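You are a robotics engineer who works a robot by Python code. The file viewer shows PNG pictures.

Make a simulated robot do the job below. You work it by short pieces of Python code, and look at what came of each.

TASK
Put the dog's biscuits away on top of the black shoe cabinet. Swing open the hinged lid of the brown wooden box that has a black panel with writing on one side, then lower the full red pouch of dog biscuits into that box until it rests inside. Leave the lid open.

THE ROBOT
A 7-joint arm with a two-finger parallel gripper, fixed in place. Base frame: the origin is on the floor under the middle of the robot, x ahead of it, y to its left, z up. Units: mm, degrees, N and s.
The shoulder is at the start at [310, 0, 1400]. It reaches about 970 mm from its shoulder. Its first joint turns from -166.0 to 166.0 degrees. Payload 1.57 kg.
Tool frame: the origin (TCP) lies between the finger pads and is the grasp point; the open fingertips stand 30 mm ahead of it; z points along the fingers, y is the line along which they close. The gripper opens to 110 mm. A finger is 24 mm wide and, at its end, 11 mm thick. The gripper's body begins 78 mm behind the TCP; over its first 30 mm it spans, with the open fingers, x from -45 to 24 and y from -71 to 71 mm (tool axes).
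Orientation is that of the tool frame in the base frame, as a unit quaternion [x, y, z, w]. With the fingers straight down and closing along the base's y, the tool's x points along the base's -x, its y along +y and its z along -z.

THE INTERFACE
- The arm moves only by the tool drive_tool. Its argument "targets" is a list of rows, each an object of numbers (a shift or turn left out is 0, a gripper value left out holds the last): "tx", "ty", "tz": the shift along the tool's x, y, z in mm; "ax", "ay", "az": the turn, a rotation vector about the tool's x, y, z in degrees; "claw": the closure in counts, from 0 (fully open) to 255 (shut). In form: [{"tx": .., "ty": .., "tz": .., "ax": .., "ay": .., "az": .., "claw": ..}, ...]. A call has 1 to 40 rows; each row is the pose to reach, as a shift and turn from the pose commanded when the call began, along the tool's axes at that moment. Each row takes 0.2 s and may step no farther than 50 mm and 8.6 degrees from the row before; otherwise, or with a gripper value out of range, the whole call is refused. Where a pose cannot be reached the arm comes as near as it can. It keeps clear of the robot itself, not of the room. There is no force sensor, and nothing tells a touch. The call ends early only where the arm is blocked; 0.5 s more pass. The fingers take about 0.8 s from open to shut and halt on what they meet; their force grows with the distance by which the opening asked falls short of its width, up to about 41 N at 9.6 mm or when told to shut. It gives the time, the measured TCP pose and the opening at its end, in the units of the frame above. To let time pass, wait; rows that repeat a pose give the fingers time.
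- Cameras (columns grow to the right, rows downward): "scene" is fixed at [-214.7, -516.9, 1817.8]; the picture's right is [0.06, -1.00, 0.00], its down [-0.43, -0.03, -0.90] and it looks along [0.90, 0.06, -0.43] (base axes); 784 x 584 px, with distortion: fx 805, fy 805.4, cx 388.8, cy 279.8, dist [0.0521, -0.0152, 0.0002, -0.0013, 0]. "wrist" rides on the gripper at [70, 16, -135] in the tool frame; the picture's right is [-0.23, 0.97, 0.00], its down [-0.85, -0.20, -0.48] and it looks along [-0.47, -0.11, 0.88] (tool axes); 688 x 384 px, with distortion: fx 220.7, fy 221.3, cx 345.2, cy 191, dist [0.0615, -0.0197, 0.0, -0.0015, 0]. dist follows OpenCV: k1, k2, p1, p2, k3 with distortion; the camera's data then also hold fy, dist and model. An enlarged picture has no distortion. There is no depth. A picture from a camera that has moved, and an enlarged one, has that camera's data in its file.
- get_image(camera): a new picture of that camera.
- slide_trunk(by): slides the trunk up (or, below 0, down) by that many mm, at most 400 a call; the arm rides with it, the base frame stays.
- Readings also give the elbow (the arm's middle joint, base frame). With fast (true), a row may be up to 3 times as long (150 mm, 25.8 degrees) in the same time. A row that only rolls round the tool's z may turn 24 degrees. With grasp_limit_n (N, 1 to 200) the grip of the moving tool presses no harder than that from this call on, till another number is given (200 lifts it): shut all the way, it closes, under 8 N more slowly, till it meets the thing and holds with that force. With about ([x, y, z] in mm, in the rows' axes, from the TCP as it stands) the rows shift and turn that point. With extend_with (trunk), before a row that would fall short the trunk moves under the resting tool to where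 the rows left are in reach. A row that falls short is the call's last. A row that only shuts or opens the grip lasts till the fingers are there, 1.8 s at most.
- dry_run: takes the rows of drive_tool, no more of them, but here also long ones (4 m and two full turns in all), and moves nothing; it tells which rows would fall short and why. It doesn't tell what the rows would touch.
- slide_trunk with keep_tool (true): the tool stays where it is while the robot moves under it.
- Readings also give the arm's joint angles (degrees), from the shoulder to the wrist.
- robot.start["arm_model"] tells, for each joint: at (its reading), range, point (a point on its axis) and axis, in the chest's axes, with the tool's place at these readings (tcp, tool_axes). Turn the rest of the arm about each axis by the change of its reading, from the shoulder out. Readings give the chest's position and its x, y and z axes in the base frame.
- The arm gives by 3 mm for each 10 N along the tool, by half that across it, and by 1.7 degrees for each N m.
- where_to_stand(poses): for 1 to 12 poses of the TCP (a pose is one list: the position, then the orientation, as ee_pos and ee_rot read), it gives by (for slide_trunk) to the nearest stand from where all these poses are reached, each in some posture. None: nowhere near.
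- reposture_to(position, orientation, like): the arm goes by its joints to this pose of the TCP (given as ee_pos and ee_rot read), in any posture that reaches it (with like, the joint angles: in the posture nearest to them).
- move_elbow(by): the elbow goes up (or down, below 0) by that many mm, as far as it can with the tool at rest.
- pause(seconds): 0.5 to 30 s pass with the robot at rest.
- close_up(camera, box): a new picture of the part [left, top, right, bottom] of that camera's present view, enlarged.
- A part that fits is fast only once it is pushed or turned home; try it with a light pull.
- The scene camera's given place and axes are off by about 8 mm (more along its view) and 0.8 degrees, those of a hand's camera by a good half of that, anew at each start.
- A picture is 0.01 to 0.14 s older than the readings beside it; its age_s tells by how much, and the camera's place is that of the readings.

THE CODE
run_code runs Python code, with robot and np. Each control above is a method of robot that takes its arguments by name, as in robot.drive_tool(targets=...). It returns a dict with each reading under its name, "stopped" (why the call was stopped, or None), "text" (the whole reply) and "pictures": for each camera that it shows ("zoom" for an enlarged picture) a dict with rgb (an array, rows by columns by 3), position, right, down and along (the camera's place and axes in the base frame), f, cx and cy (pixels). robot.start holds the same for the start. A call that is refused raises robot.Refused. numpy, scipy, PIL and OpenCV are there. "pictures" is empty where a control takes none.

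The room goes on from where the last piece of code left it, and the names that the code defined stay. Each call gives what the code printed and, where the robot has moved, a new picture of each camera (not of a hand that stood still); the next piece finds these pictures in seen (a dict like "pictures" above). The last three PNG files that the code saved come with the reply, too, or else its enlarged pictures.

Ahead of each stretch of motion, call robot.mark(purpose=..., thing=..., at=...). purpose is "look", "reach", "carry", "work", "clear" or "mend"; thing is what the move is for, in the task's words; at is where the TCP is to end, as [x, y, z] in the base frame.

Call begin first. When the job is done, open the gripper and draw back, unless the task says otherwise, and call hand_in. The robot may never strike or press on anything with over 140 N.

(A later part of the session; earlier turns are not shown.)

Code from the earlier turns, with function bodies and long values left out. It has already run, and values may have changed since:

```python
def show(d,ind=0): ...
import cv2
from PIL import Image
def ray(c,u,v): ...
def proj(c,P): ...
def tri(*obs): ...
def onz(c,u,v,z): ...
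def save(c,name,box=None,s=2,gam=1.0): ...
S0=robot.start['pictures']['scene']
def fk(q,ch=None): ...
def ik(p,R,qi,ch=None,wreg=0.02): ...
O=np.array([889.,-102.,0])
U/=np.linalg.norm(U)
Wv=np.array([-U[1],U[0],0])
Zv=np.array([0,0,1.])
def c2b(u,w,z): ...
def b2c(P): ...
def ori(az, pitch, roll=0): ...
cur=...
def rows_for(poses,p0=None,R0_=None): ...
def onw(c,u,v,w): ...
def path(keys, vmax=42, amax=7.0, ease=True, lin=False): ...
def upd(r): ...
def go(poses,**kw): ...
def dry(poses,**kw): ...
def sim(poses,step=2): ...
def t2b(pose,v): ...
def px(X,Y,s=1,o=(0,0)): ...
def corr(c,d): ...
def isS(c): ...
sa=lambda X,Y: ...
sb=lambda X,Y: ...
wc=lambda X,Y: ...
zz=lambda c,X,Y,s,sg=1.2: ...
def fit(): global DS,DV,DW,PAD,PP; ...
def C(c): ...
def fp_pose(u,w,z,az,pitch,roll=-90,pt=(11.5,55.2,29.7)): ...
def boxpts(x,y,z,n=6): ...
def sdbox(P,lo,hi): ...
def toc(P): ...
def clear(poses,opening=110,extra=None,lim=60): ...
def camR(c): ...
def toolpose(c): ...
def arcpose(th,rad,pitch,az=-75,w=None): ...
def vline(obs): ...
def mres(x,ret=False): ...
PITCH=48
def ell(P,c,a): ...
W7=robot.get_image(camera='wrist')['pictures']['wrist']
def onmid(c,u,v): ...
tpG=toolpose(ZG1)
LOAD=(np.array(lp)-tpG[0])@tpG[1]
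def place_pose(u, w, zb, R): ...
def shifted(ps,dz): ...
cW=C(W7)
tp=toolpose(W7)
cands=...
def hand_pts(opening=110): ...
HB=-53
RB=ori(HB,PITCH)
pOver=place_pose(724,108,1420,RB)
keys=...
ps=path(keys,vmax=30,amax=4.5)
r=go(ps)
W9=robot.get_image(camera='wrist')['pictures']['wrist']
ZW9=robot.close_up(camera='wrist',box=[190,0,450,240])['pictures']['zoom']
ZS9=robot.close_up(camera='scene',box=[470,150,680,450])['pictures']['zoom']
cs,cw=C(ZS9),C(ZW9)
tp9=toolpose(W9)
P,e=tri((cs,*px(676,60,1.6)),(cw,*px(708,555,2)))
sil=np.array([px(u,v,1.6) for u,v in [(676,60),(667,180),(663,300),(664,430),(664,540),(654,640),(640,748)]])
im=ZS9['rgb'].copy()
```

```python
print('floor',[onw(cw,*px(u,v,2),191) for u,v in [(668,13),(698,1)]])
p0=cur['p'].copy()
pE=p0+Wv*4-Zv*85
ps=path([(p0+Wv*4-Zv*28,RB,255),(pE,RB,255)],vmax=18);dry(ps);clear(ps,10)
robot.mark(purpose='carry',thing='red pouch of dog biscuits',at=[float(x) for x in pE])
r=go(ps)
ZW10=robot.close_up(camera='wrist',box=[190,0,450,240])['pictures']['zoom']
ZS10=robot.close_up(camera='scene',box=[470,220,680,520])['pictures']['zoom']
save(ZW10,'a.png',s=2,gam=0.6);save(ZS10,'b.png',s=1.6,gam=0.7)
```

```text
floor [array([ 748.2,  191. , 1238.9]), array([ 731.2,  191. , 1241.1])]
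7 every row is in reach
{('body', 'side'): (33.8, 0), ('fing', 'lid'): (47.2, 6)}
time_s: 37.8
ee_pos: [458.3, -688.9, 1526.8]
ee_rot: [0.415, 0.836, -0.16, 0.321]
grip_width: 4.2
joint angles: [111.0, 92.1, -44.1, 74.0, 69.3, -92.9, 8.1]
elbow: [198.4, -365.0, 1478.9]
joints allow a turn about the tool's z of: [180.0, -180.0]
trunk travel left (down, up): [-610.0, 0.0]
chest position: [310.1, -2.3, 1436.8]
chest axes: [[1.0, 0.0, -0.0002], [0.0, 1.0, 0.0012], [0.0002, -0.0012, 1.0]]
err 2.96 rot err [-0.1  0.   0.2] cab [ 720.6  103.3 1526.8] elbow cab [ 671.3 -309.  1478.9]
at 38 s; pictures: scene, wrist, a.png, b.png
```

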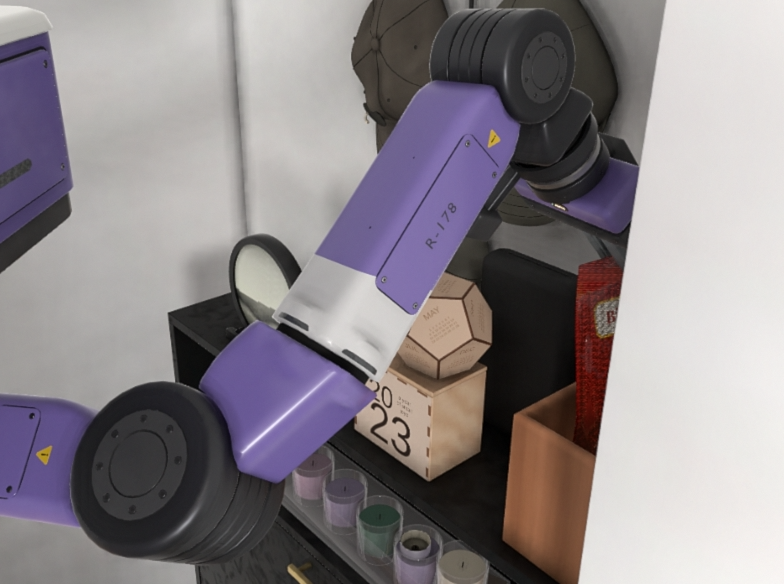

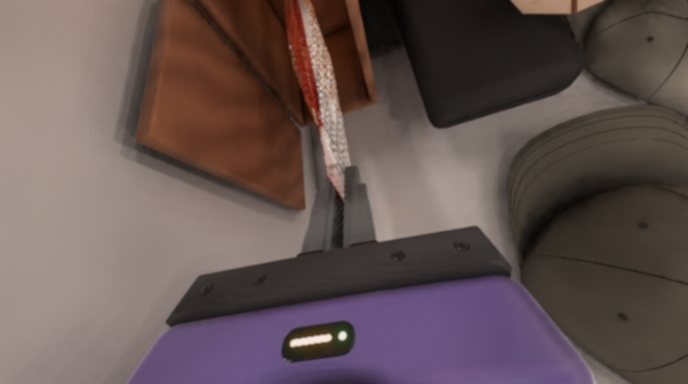

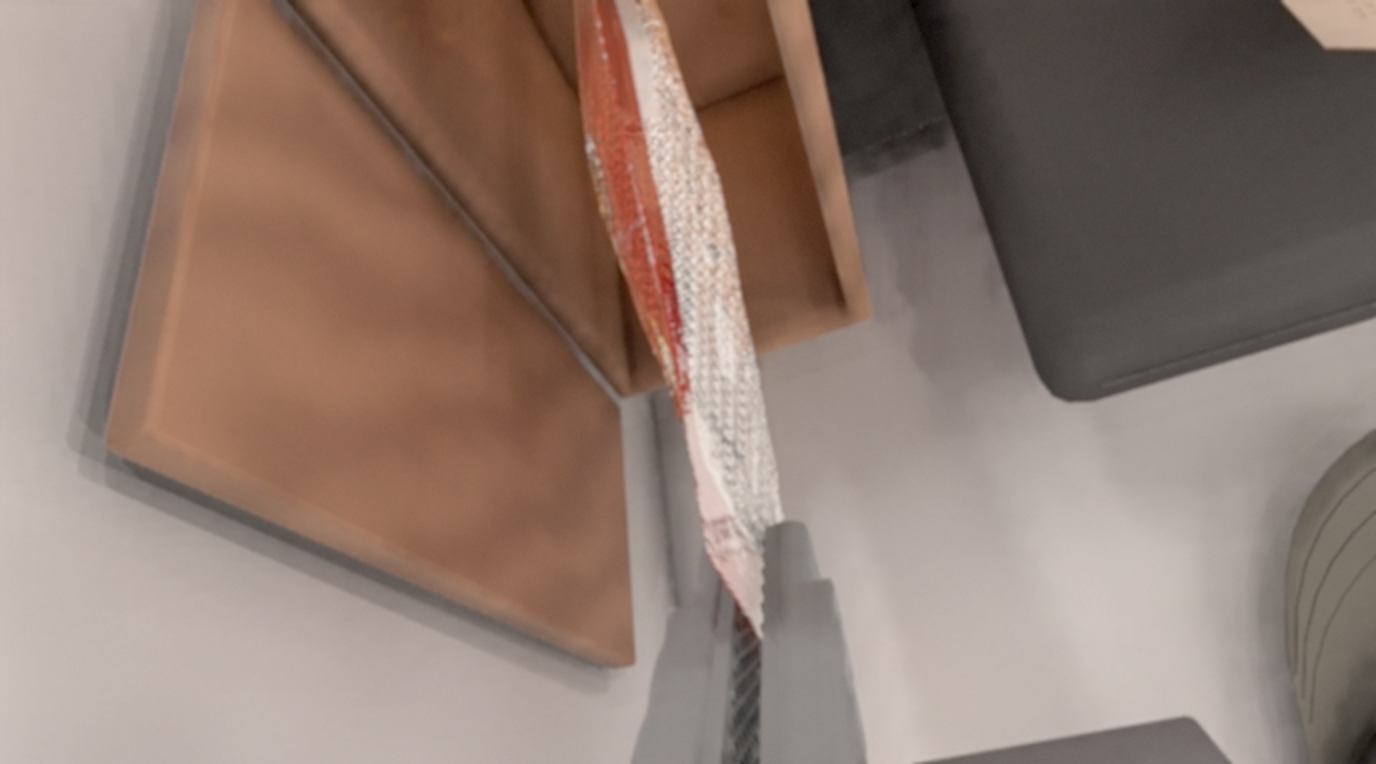

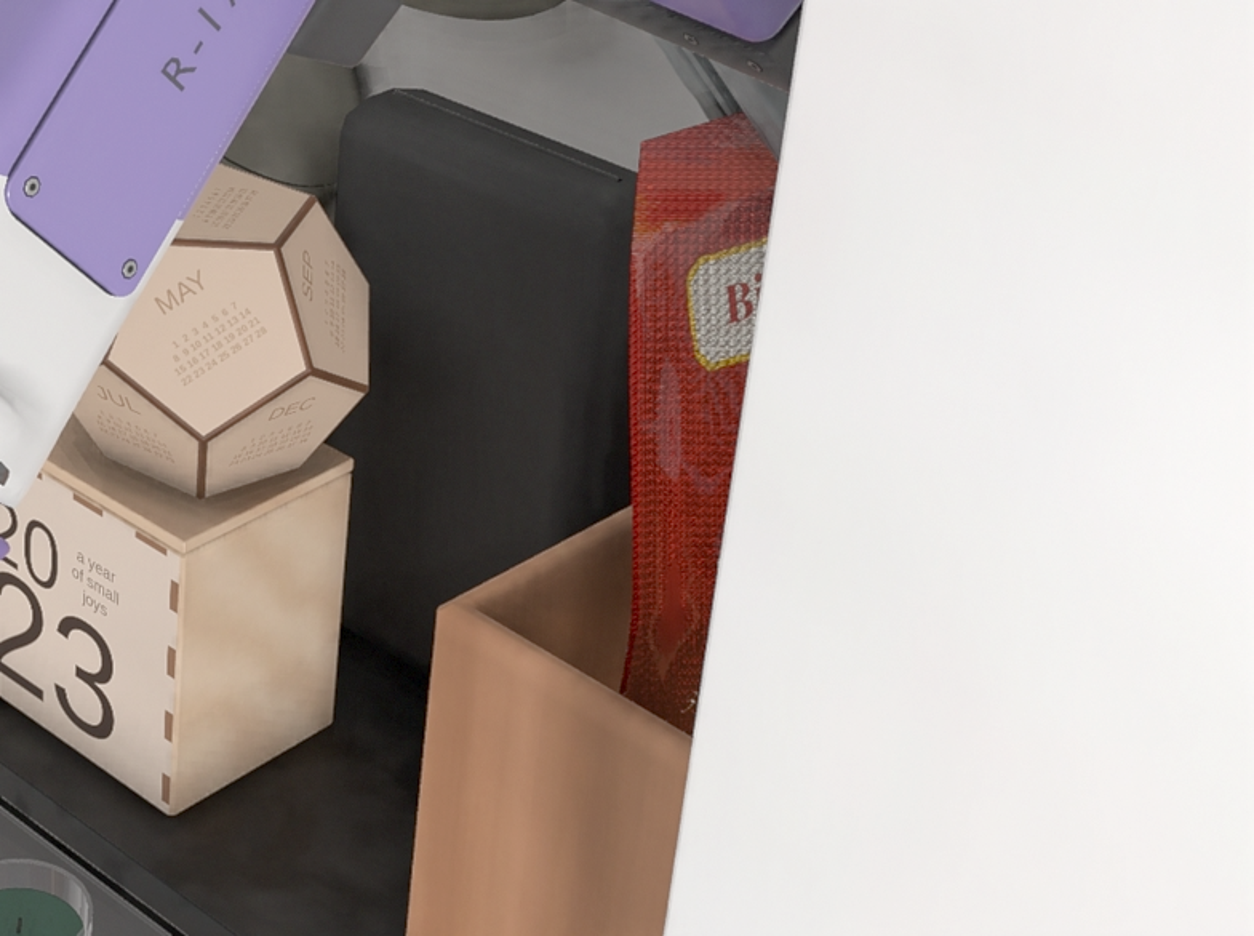

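```python
cw=C(ZW10)
print('floor back',[onw(cw,*px(u,v,2),191) for u,v in [(700,110),(778,78)]])
def onu(c,u,v,uu):
    o,d=ray(c,u,v);t=(uu-(o-O)@U)/(d@U);return b2c(o+t*d)
print('floor right',[onu(cw,*px(u,v,2),786) for u,v in [(527,0),(575,92)]])
tp10=toolpose(ZW10);print('moved',b2c(tp10[0])-b2c(tp9[0]))
p0=cur['p'].copy()
ps=[(p0-Zv*dz,RB,255) for dz in (8,24,43,62,77,87,93,97,99)]
dry(ps);clear(ps,56)
robot.mark(purpose='carry',thing='red pouch of dog biscuits',at=[float(x) for x in ps[-1][0]])
r=go(ps)
ZW11=robot.close_up(camera='wrist',box=[190,0,450,240])['pictures']['zoom']
ZS11=robot.close_up(camera='scene',box=[470,280,680,580])['pictures']['zoom']
save(ZW11,'a.png',s=2,gam=0.6);save(ZS11,'b.png',s=1.6,gam=0.7)
tp11=toolpose(ZW11);print('moved',b2c(tp11[0])-b2c(tp9[0]))
```

```text
floor back [array([ 736.3,  191. , 1237. ]), array([ 696.9,  191. , 1239.2])]
floor right [array([ 786. ,  126.2, 1224.4]), array([ 786. ,  161.6, 1233.3])]
moved [ -2.5   3.6 -85.7]
9 every row is in reach
{('fing', 'side'): (39.8, 0), ('fing', 'lid'): (20.8, 2), ('body', 'side'): (33.8, 0), ('body', 'lid'): (14.8, 8), ('fing', 'box'): (4.0, 8)}
time_s: 39.8
ee_pos: [457.6, -688.0, 1432.0]
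ee_rot: [0.415, 0.835, -0.161, 0.322]
grip_width: 4.2
joint angles: [114.9, 81.7, -48.7, 84.2, 65.2, -88.1, 10.3]
elbow: [176.1, -357.6, 1404.8]
joints allow a turn about the tool's z of: [190.0, -180.0]
trunk travel left (down, up): [-610.0, 0.0]
chest position: [311.4, -1.6, 1434.1]
chest axes: [[1.0, 0.0, -0.0002], [0.0, 1.0, 0.0011], [0.0002, -0.0011, 1.0]]
err 5.91 rot err [-0.2 -0.1  0.1] cab [ 720.5  102.2 1432. ] elbow cab [ 681.6 -330.1 1404.8]
moved [  -1.6    3.1 -183.4]
at 40 s; pictures: scene, wrist, a.png, b.png
```

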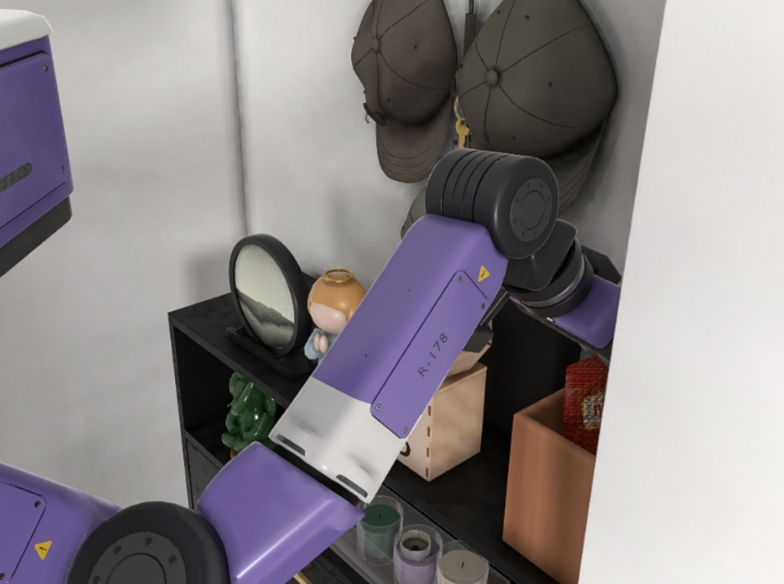

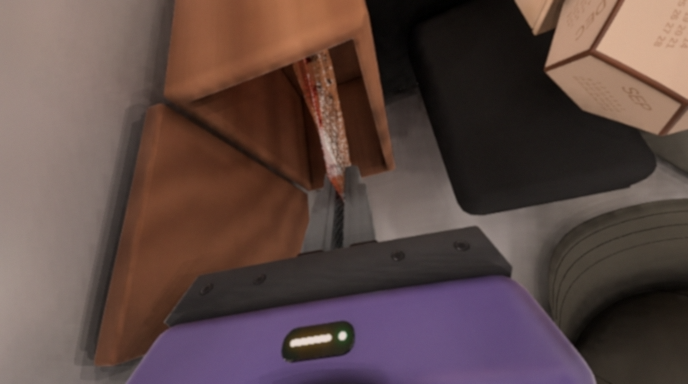

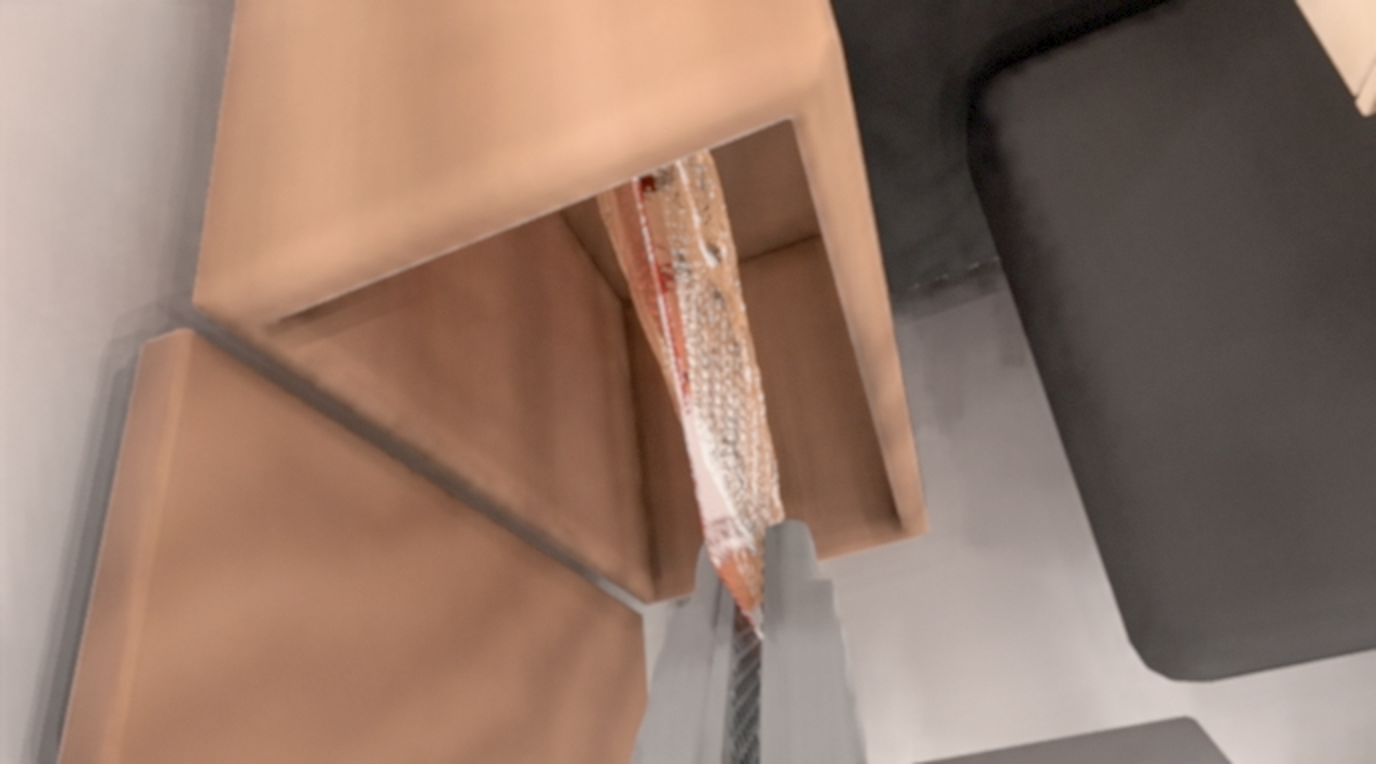

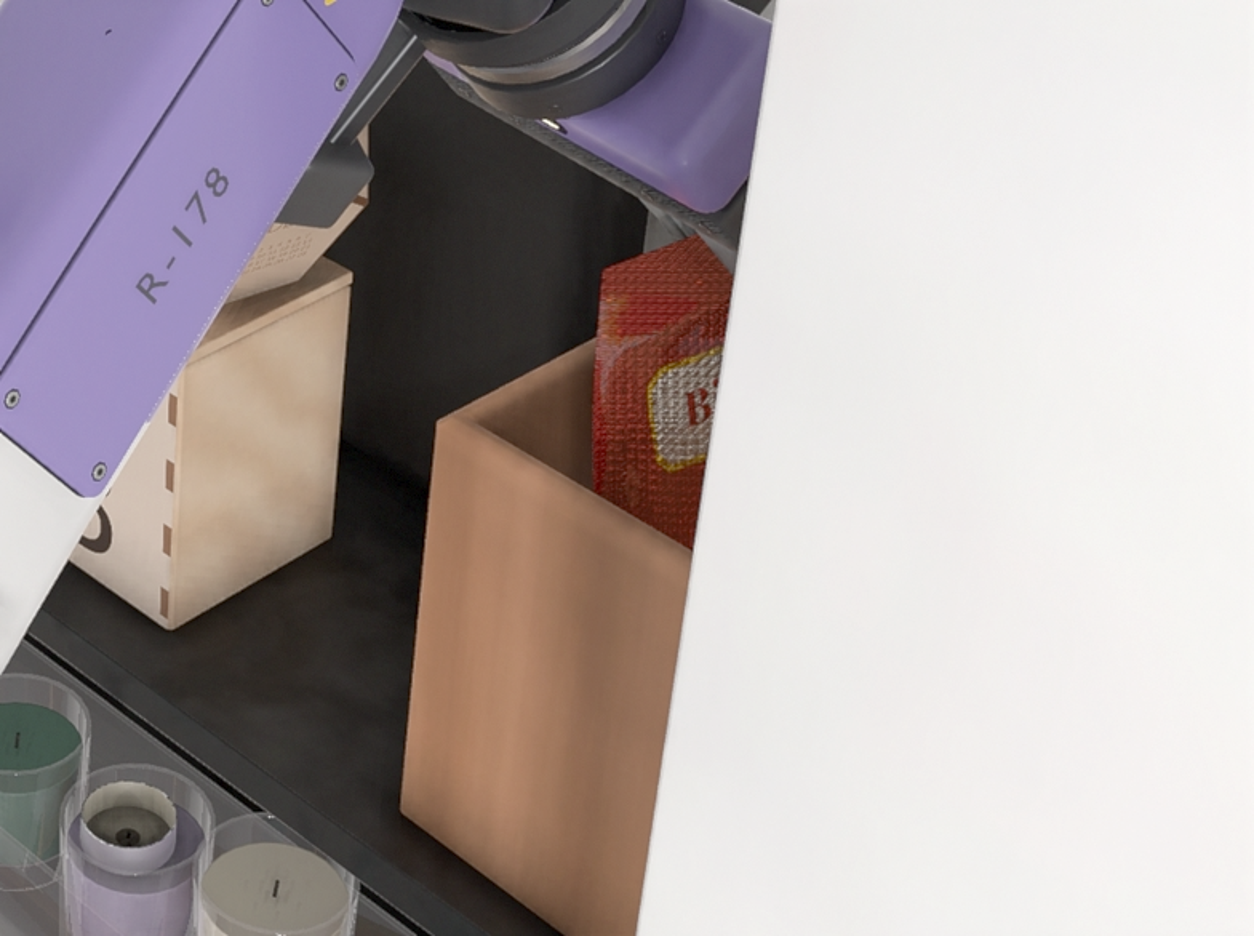

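```python
cw=C(ZW11);cs=C(ZS11)
print('inner rim',[b2c(onz(cw,*px(u,v,2),1380)) for u,v in [(792,120),(268,325),(655,598),(903,530)]])
print('floor corner',onw(cw,*px(628,302,2),190),onu(cw,*px(628,302,2),789),'floor back',[onw(cw,*px(u,v,2),190.5) for u,v in [(742,260),(818,237)]])
P,e=tri((cs,*px(603,271,1.6)),(cw,*px(708,555,2)));print('near top',b2c(P),e)
print('pouch height',PP['pT2'][2]-PP['calFRb'][2],PP['pT2'][2]-PP['bodyFLb'][2])
```

```text
inner rim [array([ 684. ,   29.3, 1380. ]), array([ 779.6,   25.2, 1380. ]), array([ 786.5,  186.9, 1380. ]), array([ 690.8,  186.9, 1380. ])]
floor corner [ 785.6  190.  1235.5] [ 789.   197.6 1227.7] floor back [array([ 730.6,  190.5, 1236.5]), array([ 696.9,  190.5, 1240. ])]
near top [ 710.4   42.1 1438.8] [0.9 0.9]
pouch height 194.79237746467493 195.68132399558954
at 40 s; pictures: none, as the robot has not moved
```

```python
p0=cur['p'].copy()
pD=p0-Zv*3.5
robot.mark(purpose='carry',thing='red pouch of dog biscuits',at=[float(x) for x in pD])
r=go([(pD,RB,255)])
robot.mark(purpose='clear',thing='red pouch of dog biscuits',at=[float(x) for x in pD])
r=go([(pD,RB,215),(pD,RB,125)])
ZW12=robot.close_up(camera='wrist',box=[190,0,450,240])['pictures']['zoom']
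ZS12=robot.close_up(camera='scene',box=[470,280,680,580])['pictures']['zoom']
save(ZW12,'a.png',s=2,gam=0.6);save(ZS12,'b.png',s=1.6,gam=0.7)
```

```text
time_s: 40.2
ee_pos: [457.7, -688.2, 1431.9]
ee_rot: [0.415, 0.835, -0.161, 0.323]
grip_width: 4.2
joint angles: [114.8, 81.6, -48.6, 84.2, 65.1, -88.0, 10.2]
elbow: [173.8, -358.5, 1404.3]
joints allow a turn about the tool's z of: [190.0, -180.0]
trunk travel left (down, up): [-610.0, 0.0]
chest position: [311.3, -1.3, 1434.2]
chest axes: [[1.0, 0.0, -0.0001], [0.0, 1.0, 0.0008], [0.0001, -0.0008, 1.0]]
err 9.23 rot err [-0.3 -0.2  0.1] cab [ 720.5  102.4 1431.9] elbow cab [ 683.9 -331.1 1404.3]
time_s: 42.0
ee_pos: [458.5, -688.8, 1426.4]
ee_rot: [0.417, 0.836, -0.158, 0.321]
grip_width: 56.8
joint angles: [114.8, 81.4, -48.7, 84.0, 65.1, -88.0, 10.2]
elbow: [175.7, -359.9, 1402.3]
joints allow a turn about the tool's z of: [190.0, -180.0]
trunk travel left (down, up): [-610.0, 0.0]
chest position: [311.4, -1.6, 1434.0]
chest axes: [[1.0, 0.0, -0.0002], [0.0, 1.0, 0.001], [0.0002, -0.001, 1.0]]
err 4.48 rot err [ 0.2 -0.1  0.1] cab [ 720.4  103.4 1426.4] elbow cab [ 683.5 -328.8 1402.3]
at 42 s; pictures: scene, wrist, a.png, b.png
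```

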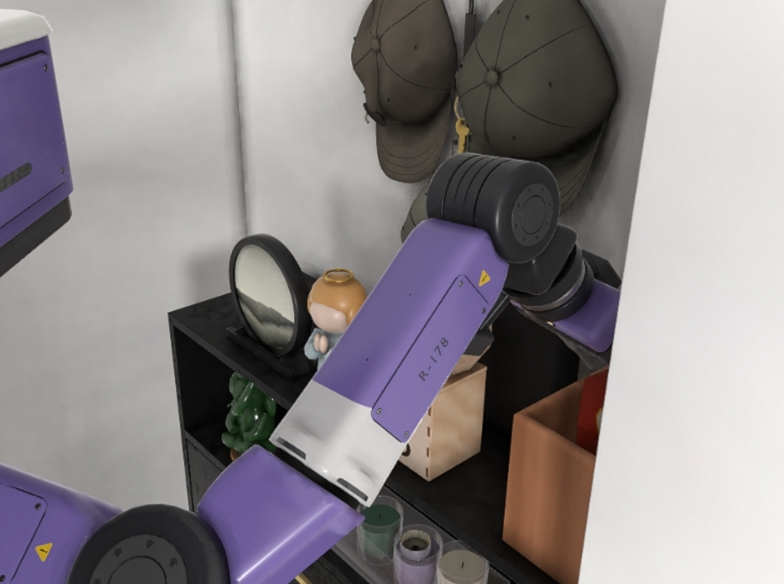

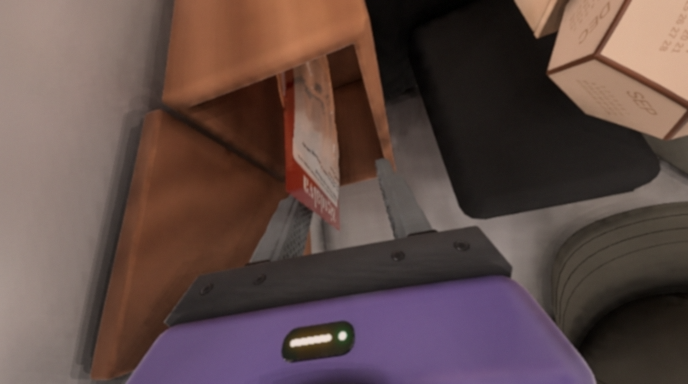

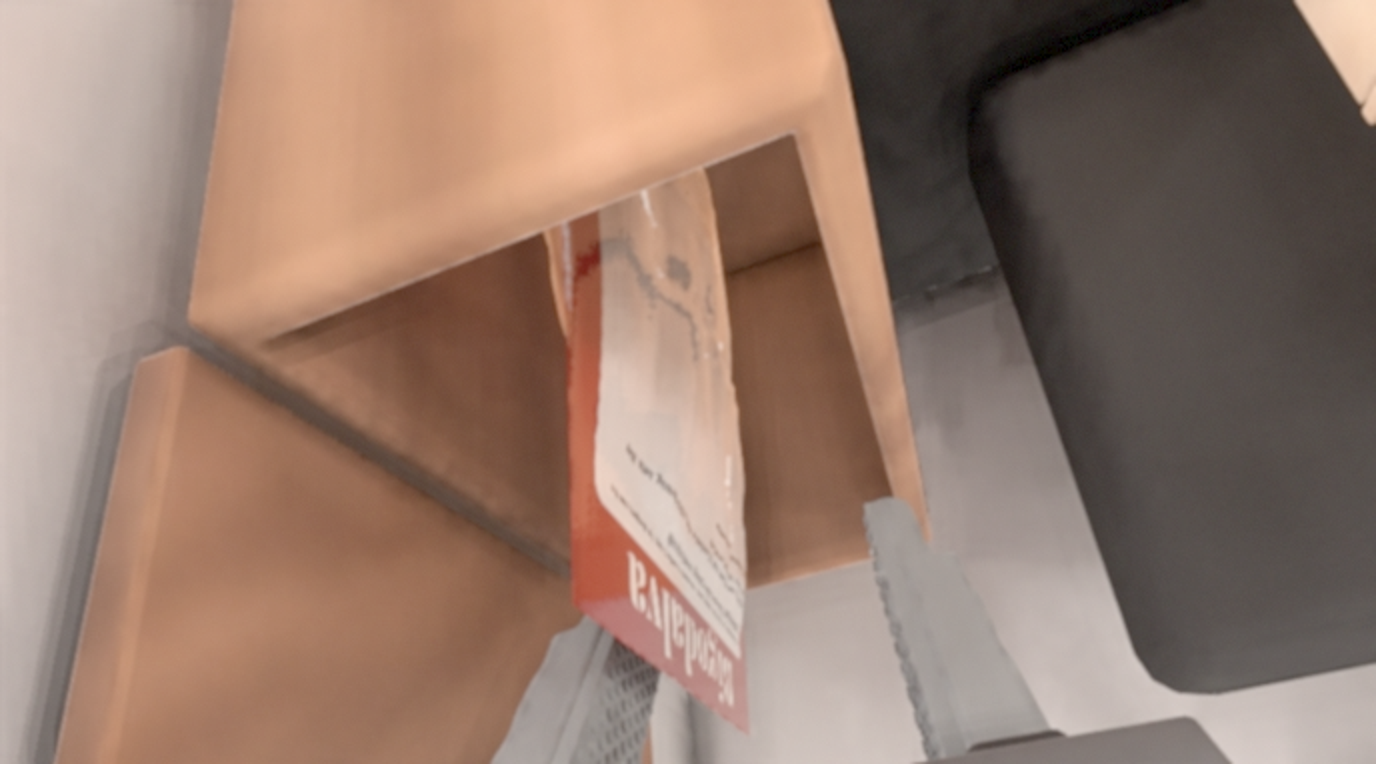

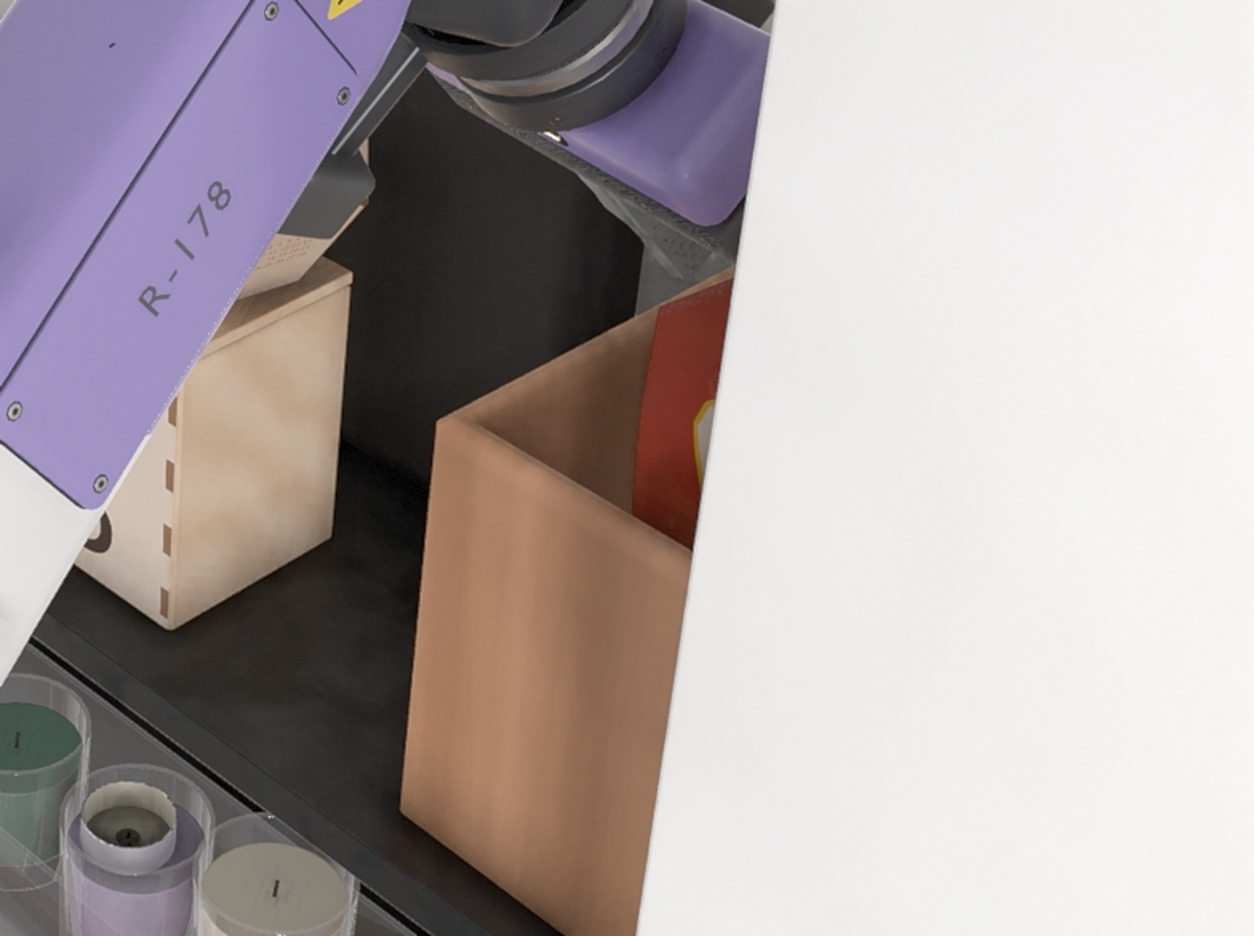

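```python
p0=cur['p'].copy();zt_=RB[:,2]
pF=c2b(685,-65,1570);RF=ori(-60,50)
keys=[(p0-zt_*45+U*2,RB,125),(p0-zt_*95+U*1,RB,125),(pF,RF,0)]
ps=path(keys,vmax=28);dry(ps)
for i,p_ in enumerate(ps): print(i,b2c(p_[0]),round(p_[2]),end=' ');clear([p_],110*(1-p_[2]/255),lim=35)
robot.mark(purpose='clear',thing='red pouch of dog biscuits',at=[float(x) for x in pF])
r=go(ps)
W13=robot.get_image(camera='wrist')['pictures']['wrist']
ZW13=robot.close_up(camera='wrist',box=[230,0,470,190])['pictures']['zoom']
ZS13=robot.close_up(camera='scene',box=[470,280,680,580])['pictures']['zoom']
save(ZW13,'a.png',s=2,gam=0.6);save(ZS13,'b.png',s=1.6,gam=0.7)
```

```text
10 every row is in reach
0 [ 721.3   93.  1431.8] 125 {('fing', 'box'): (9.5, 0), ('fing', 'lid'): (21.2, 0), ('body', 'side'): (34.2, 0), ('body', 'lid'): (16.1, 0)}
1 [ 720.1   78.8 1447.7] 125 {('fing', 'box'): (25.4, 0), ('fing', 'lid'): (22.4, 0), ('body', 'lid'): (19.9, 0)}
2 [ 717.8   61.4 1467.8] 125 {('fing', 'lid'): (24.8, 0)}
3 [ 714.5   43.9 1487.7] 125 {('fing', 'lid'): (28.0, 0)}
4 [ 710.2   24.7 1505.8] 107 {('fing', 'lid'): (29.7, 0)}
5 [ 705.3    4.8 1522.8] 82 {('fing', 'lid'): (30.8, 0)}
6 [ 699.8  -15.9 1538.9] 56 {}
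7 [ 693.7  -37.3 1553.6] 31 {}
8 [ 688.2  -54.9 1564.4] 11 {}
9 [ 685.  -65. 1570.] 0 {}
time_s: 44.6
ee_pos: [365.1, -546.7, 1570.4]
ee_rot: [0.47, 0.813, -0.172, 0.299]
grip_width: 110.0
joint angles: [132.4, 98.0, -43.0, 100.0, 86.5, -99.6, 28.0]
elbow: [77.5, -293.9, 1514.0]
joints allow a turn about the tool's z of: [140.0, -200.0]
trunk travel left (down, up): [-610.0, 0.0]
chest position: [309.8, -1.5, 1432.0]
chest axes: [[1.0, 0.0, -0.0001], [0.0, 1.0, 0.0008], [0.0001, -0.0008, 1.0]]
err 2.36 rot err [-0.3 -0.2 -0. ] cab [ 684.3  -62.8 1570.4] elbow cab [ 705.1 -445.1 1514. ]
at 45 s; pictures: scene, wrist, a.png, b.png
```

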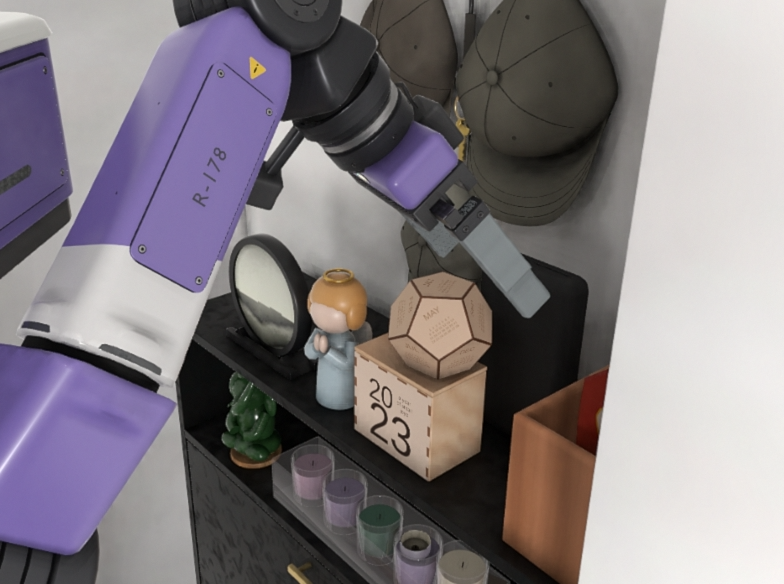

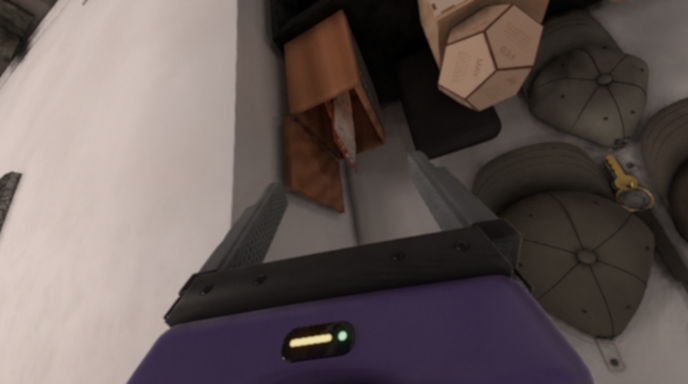

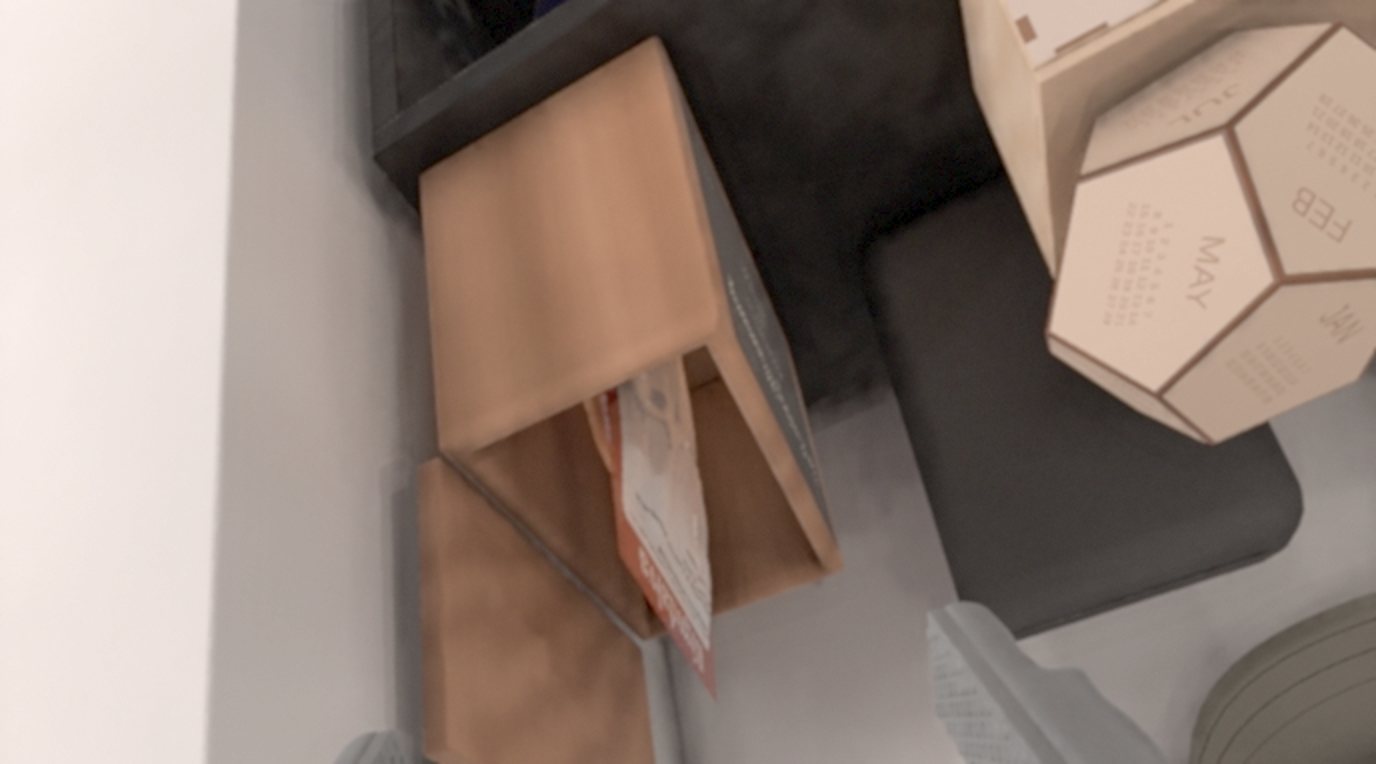

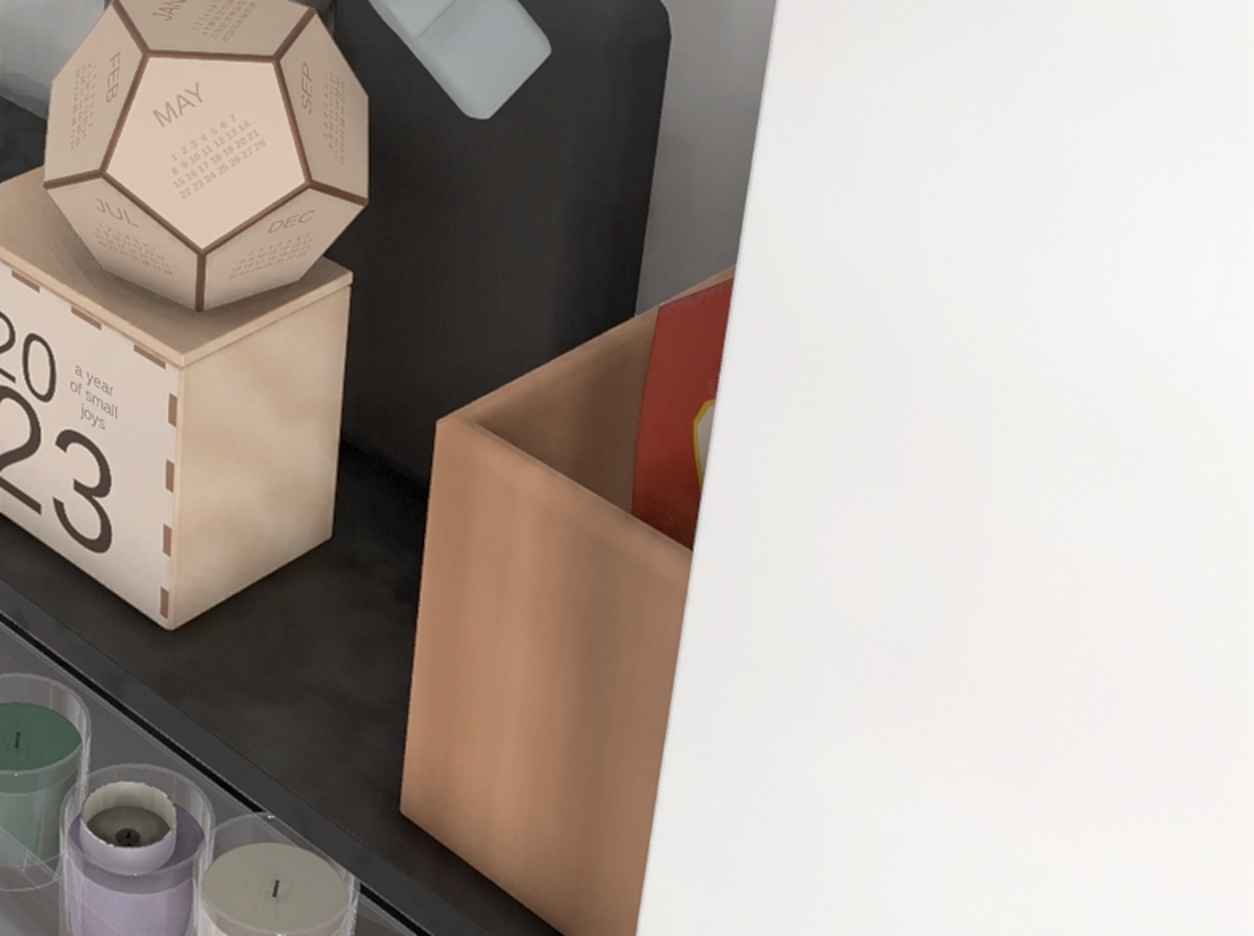

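```python
cw=C(ZW13);cs=C(ZS13)
P,e=tri((cs,*px(659,309,1.6)),(C(ZW12),*px(574,606,2)));print('pouch near top',b2c(P),e)
P,e=tri((cw,*px(716,696,2)),(C(ZW12),*px(750,734,2)));print('pouch far top',b2c(P),e)
a=[onw(cw,*px(u,v,2),18.5) for u,v in [(440,750),(441,458)]];print(a,'lid angle',np.degrees(np.arctan2(a[0][2]-a[1][2],a[1][0]-a[0][0])))
print('box foot',b2c(onz(cs,*px(401,808,1.6),1230.6)),'start',b2c(PP['bodyFLb']))
Sn=robot.get_image(camera='scene')['pictures']['scene']
Image.fromarray(np.hstack([S0['rgb'][:,200:640],Sn['rgb'][:,200:640]])).resize((1320,876)).save('a.png')
```

```text
pouch near top [ 731.3   39.9 1438.1] [0.1 0.1]
pouch far top [ 749.3  166.5 1438.3] [0.3 0.3]
[array([ 796.3,   18.5, 1498.4]), array([ 787.7,   18.5, 1382.2])] lid angle 94.23327636721467
box foot [ 673.9   22.4 1230.6] start [ 672.2   23.4 1230.5]
at 45 s; pictures: a.png
```

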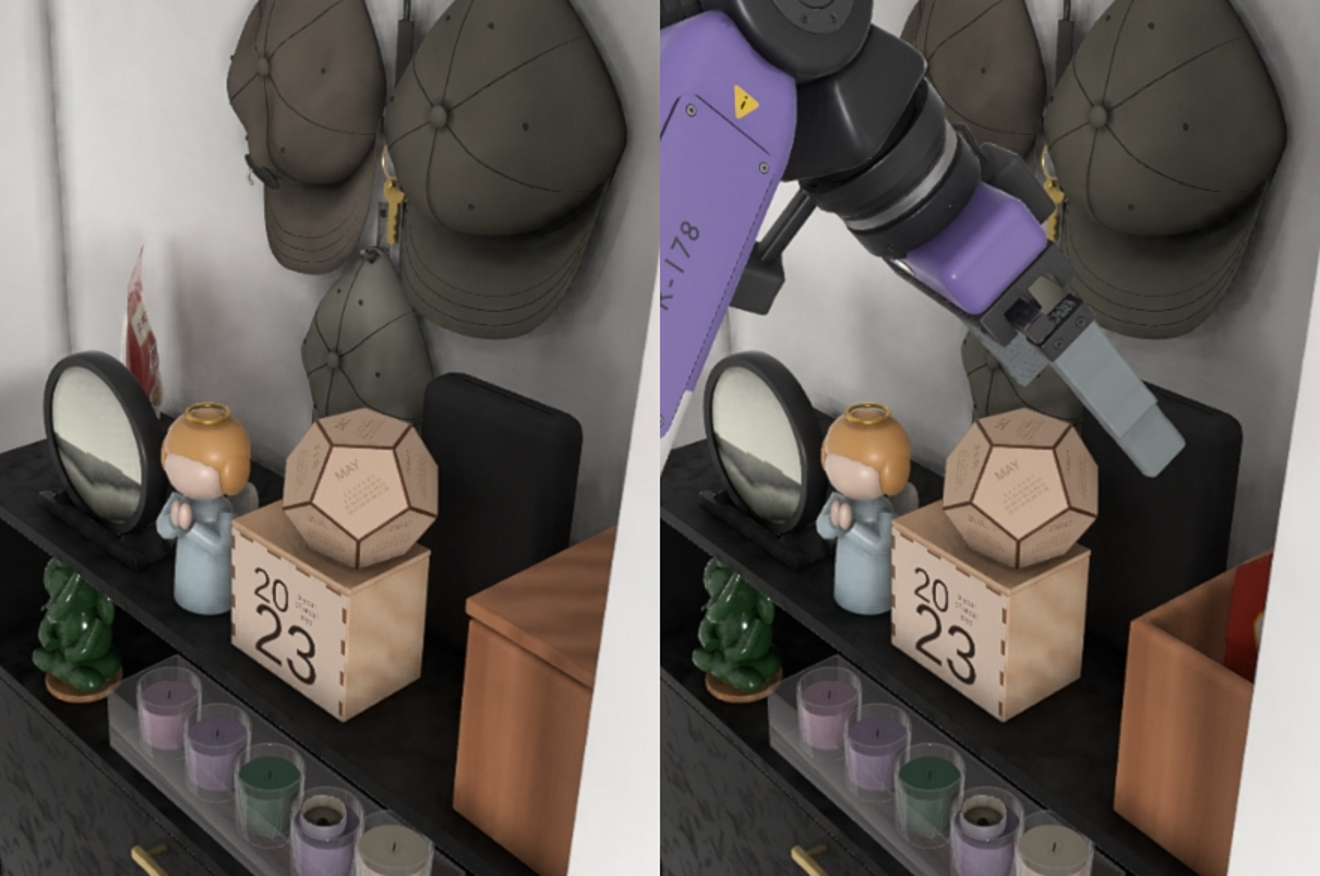

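Request:
hand_in()

```text
Handed in.
```

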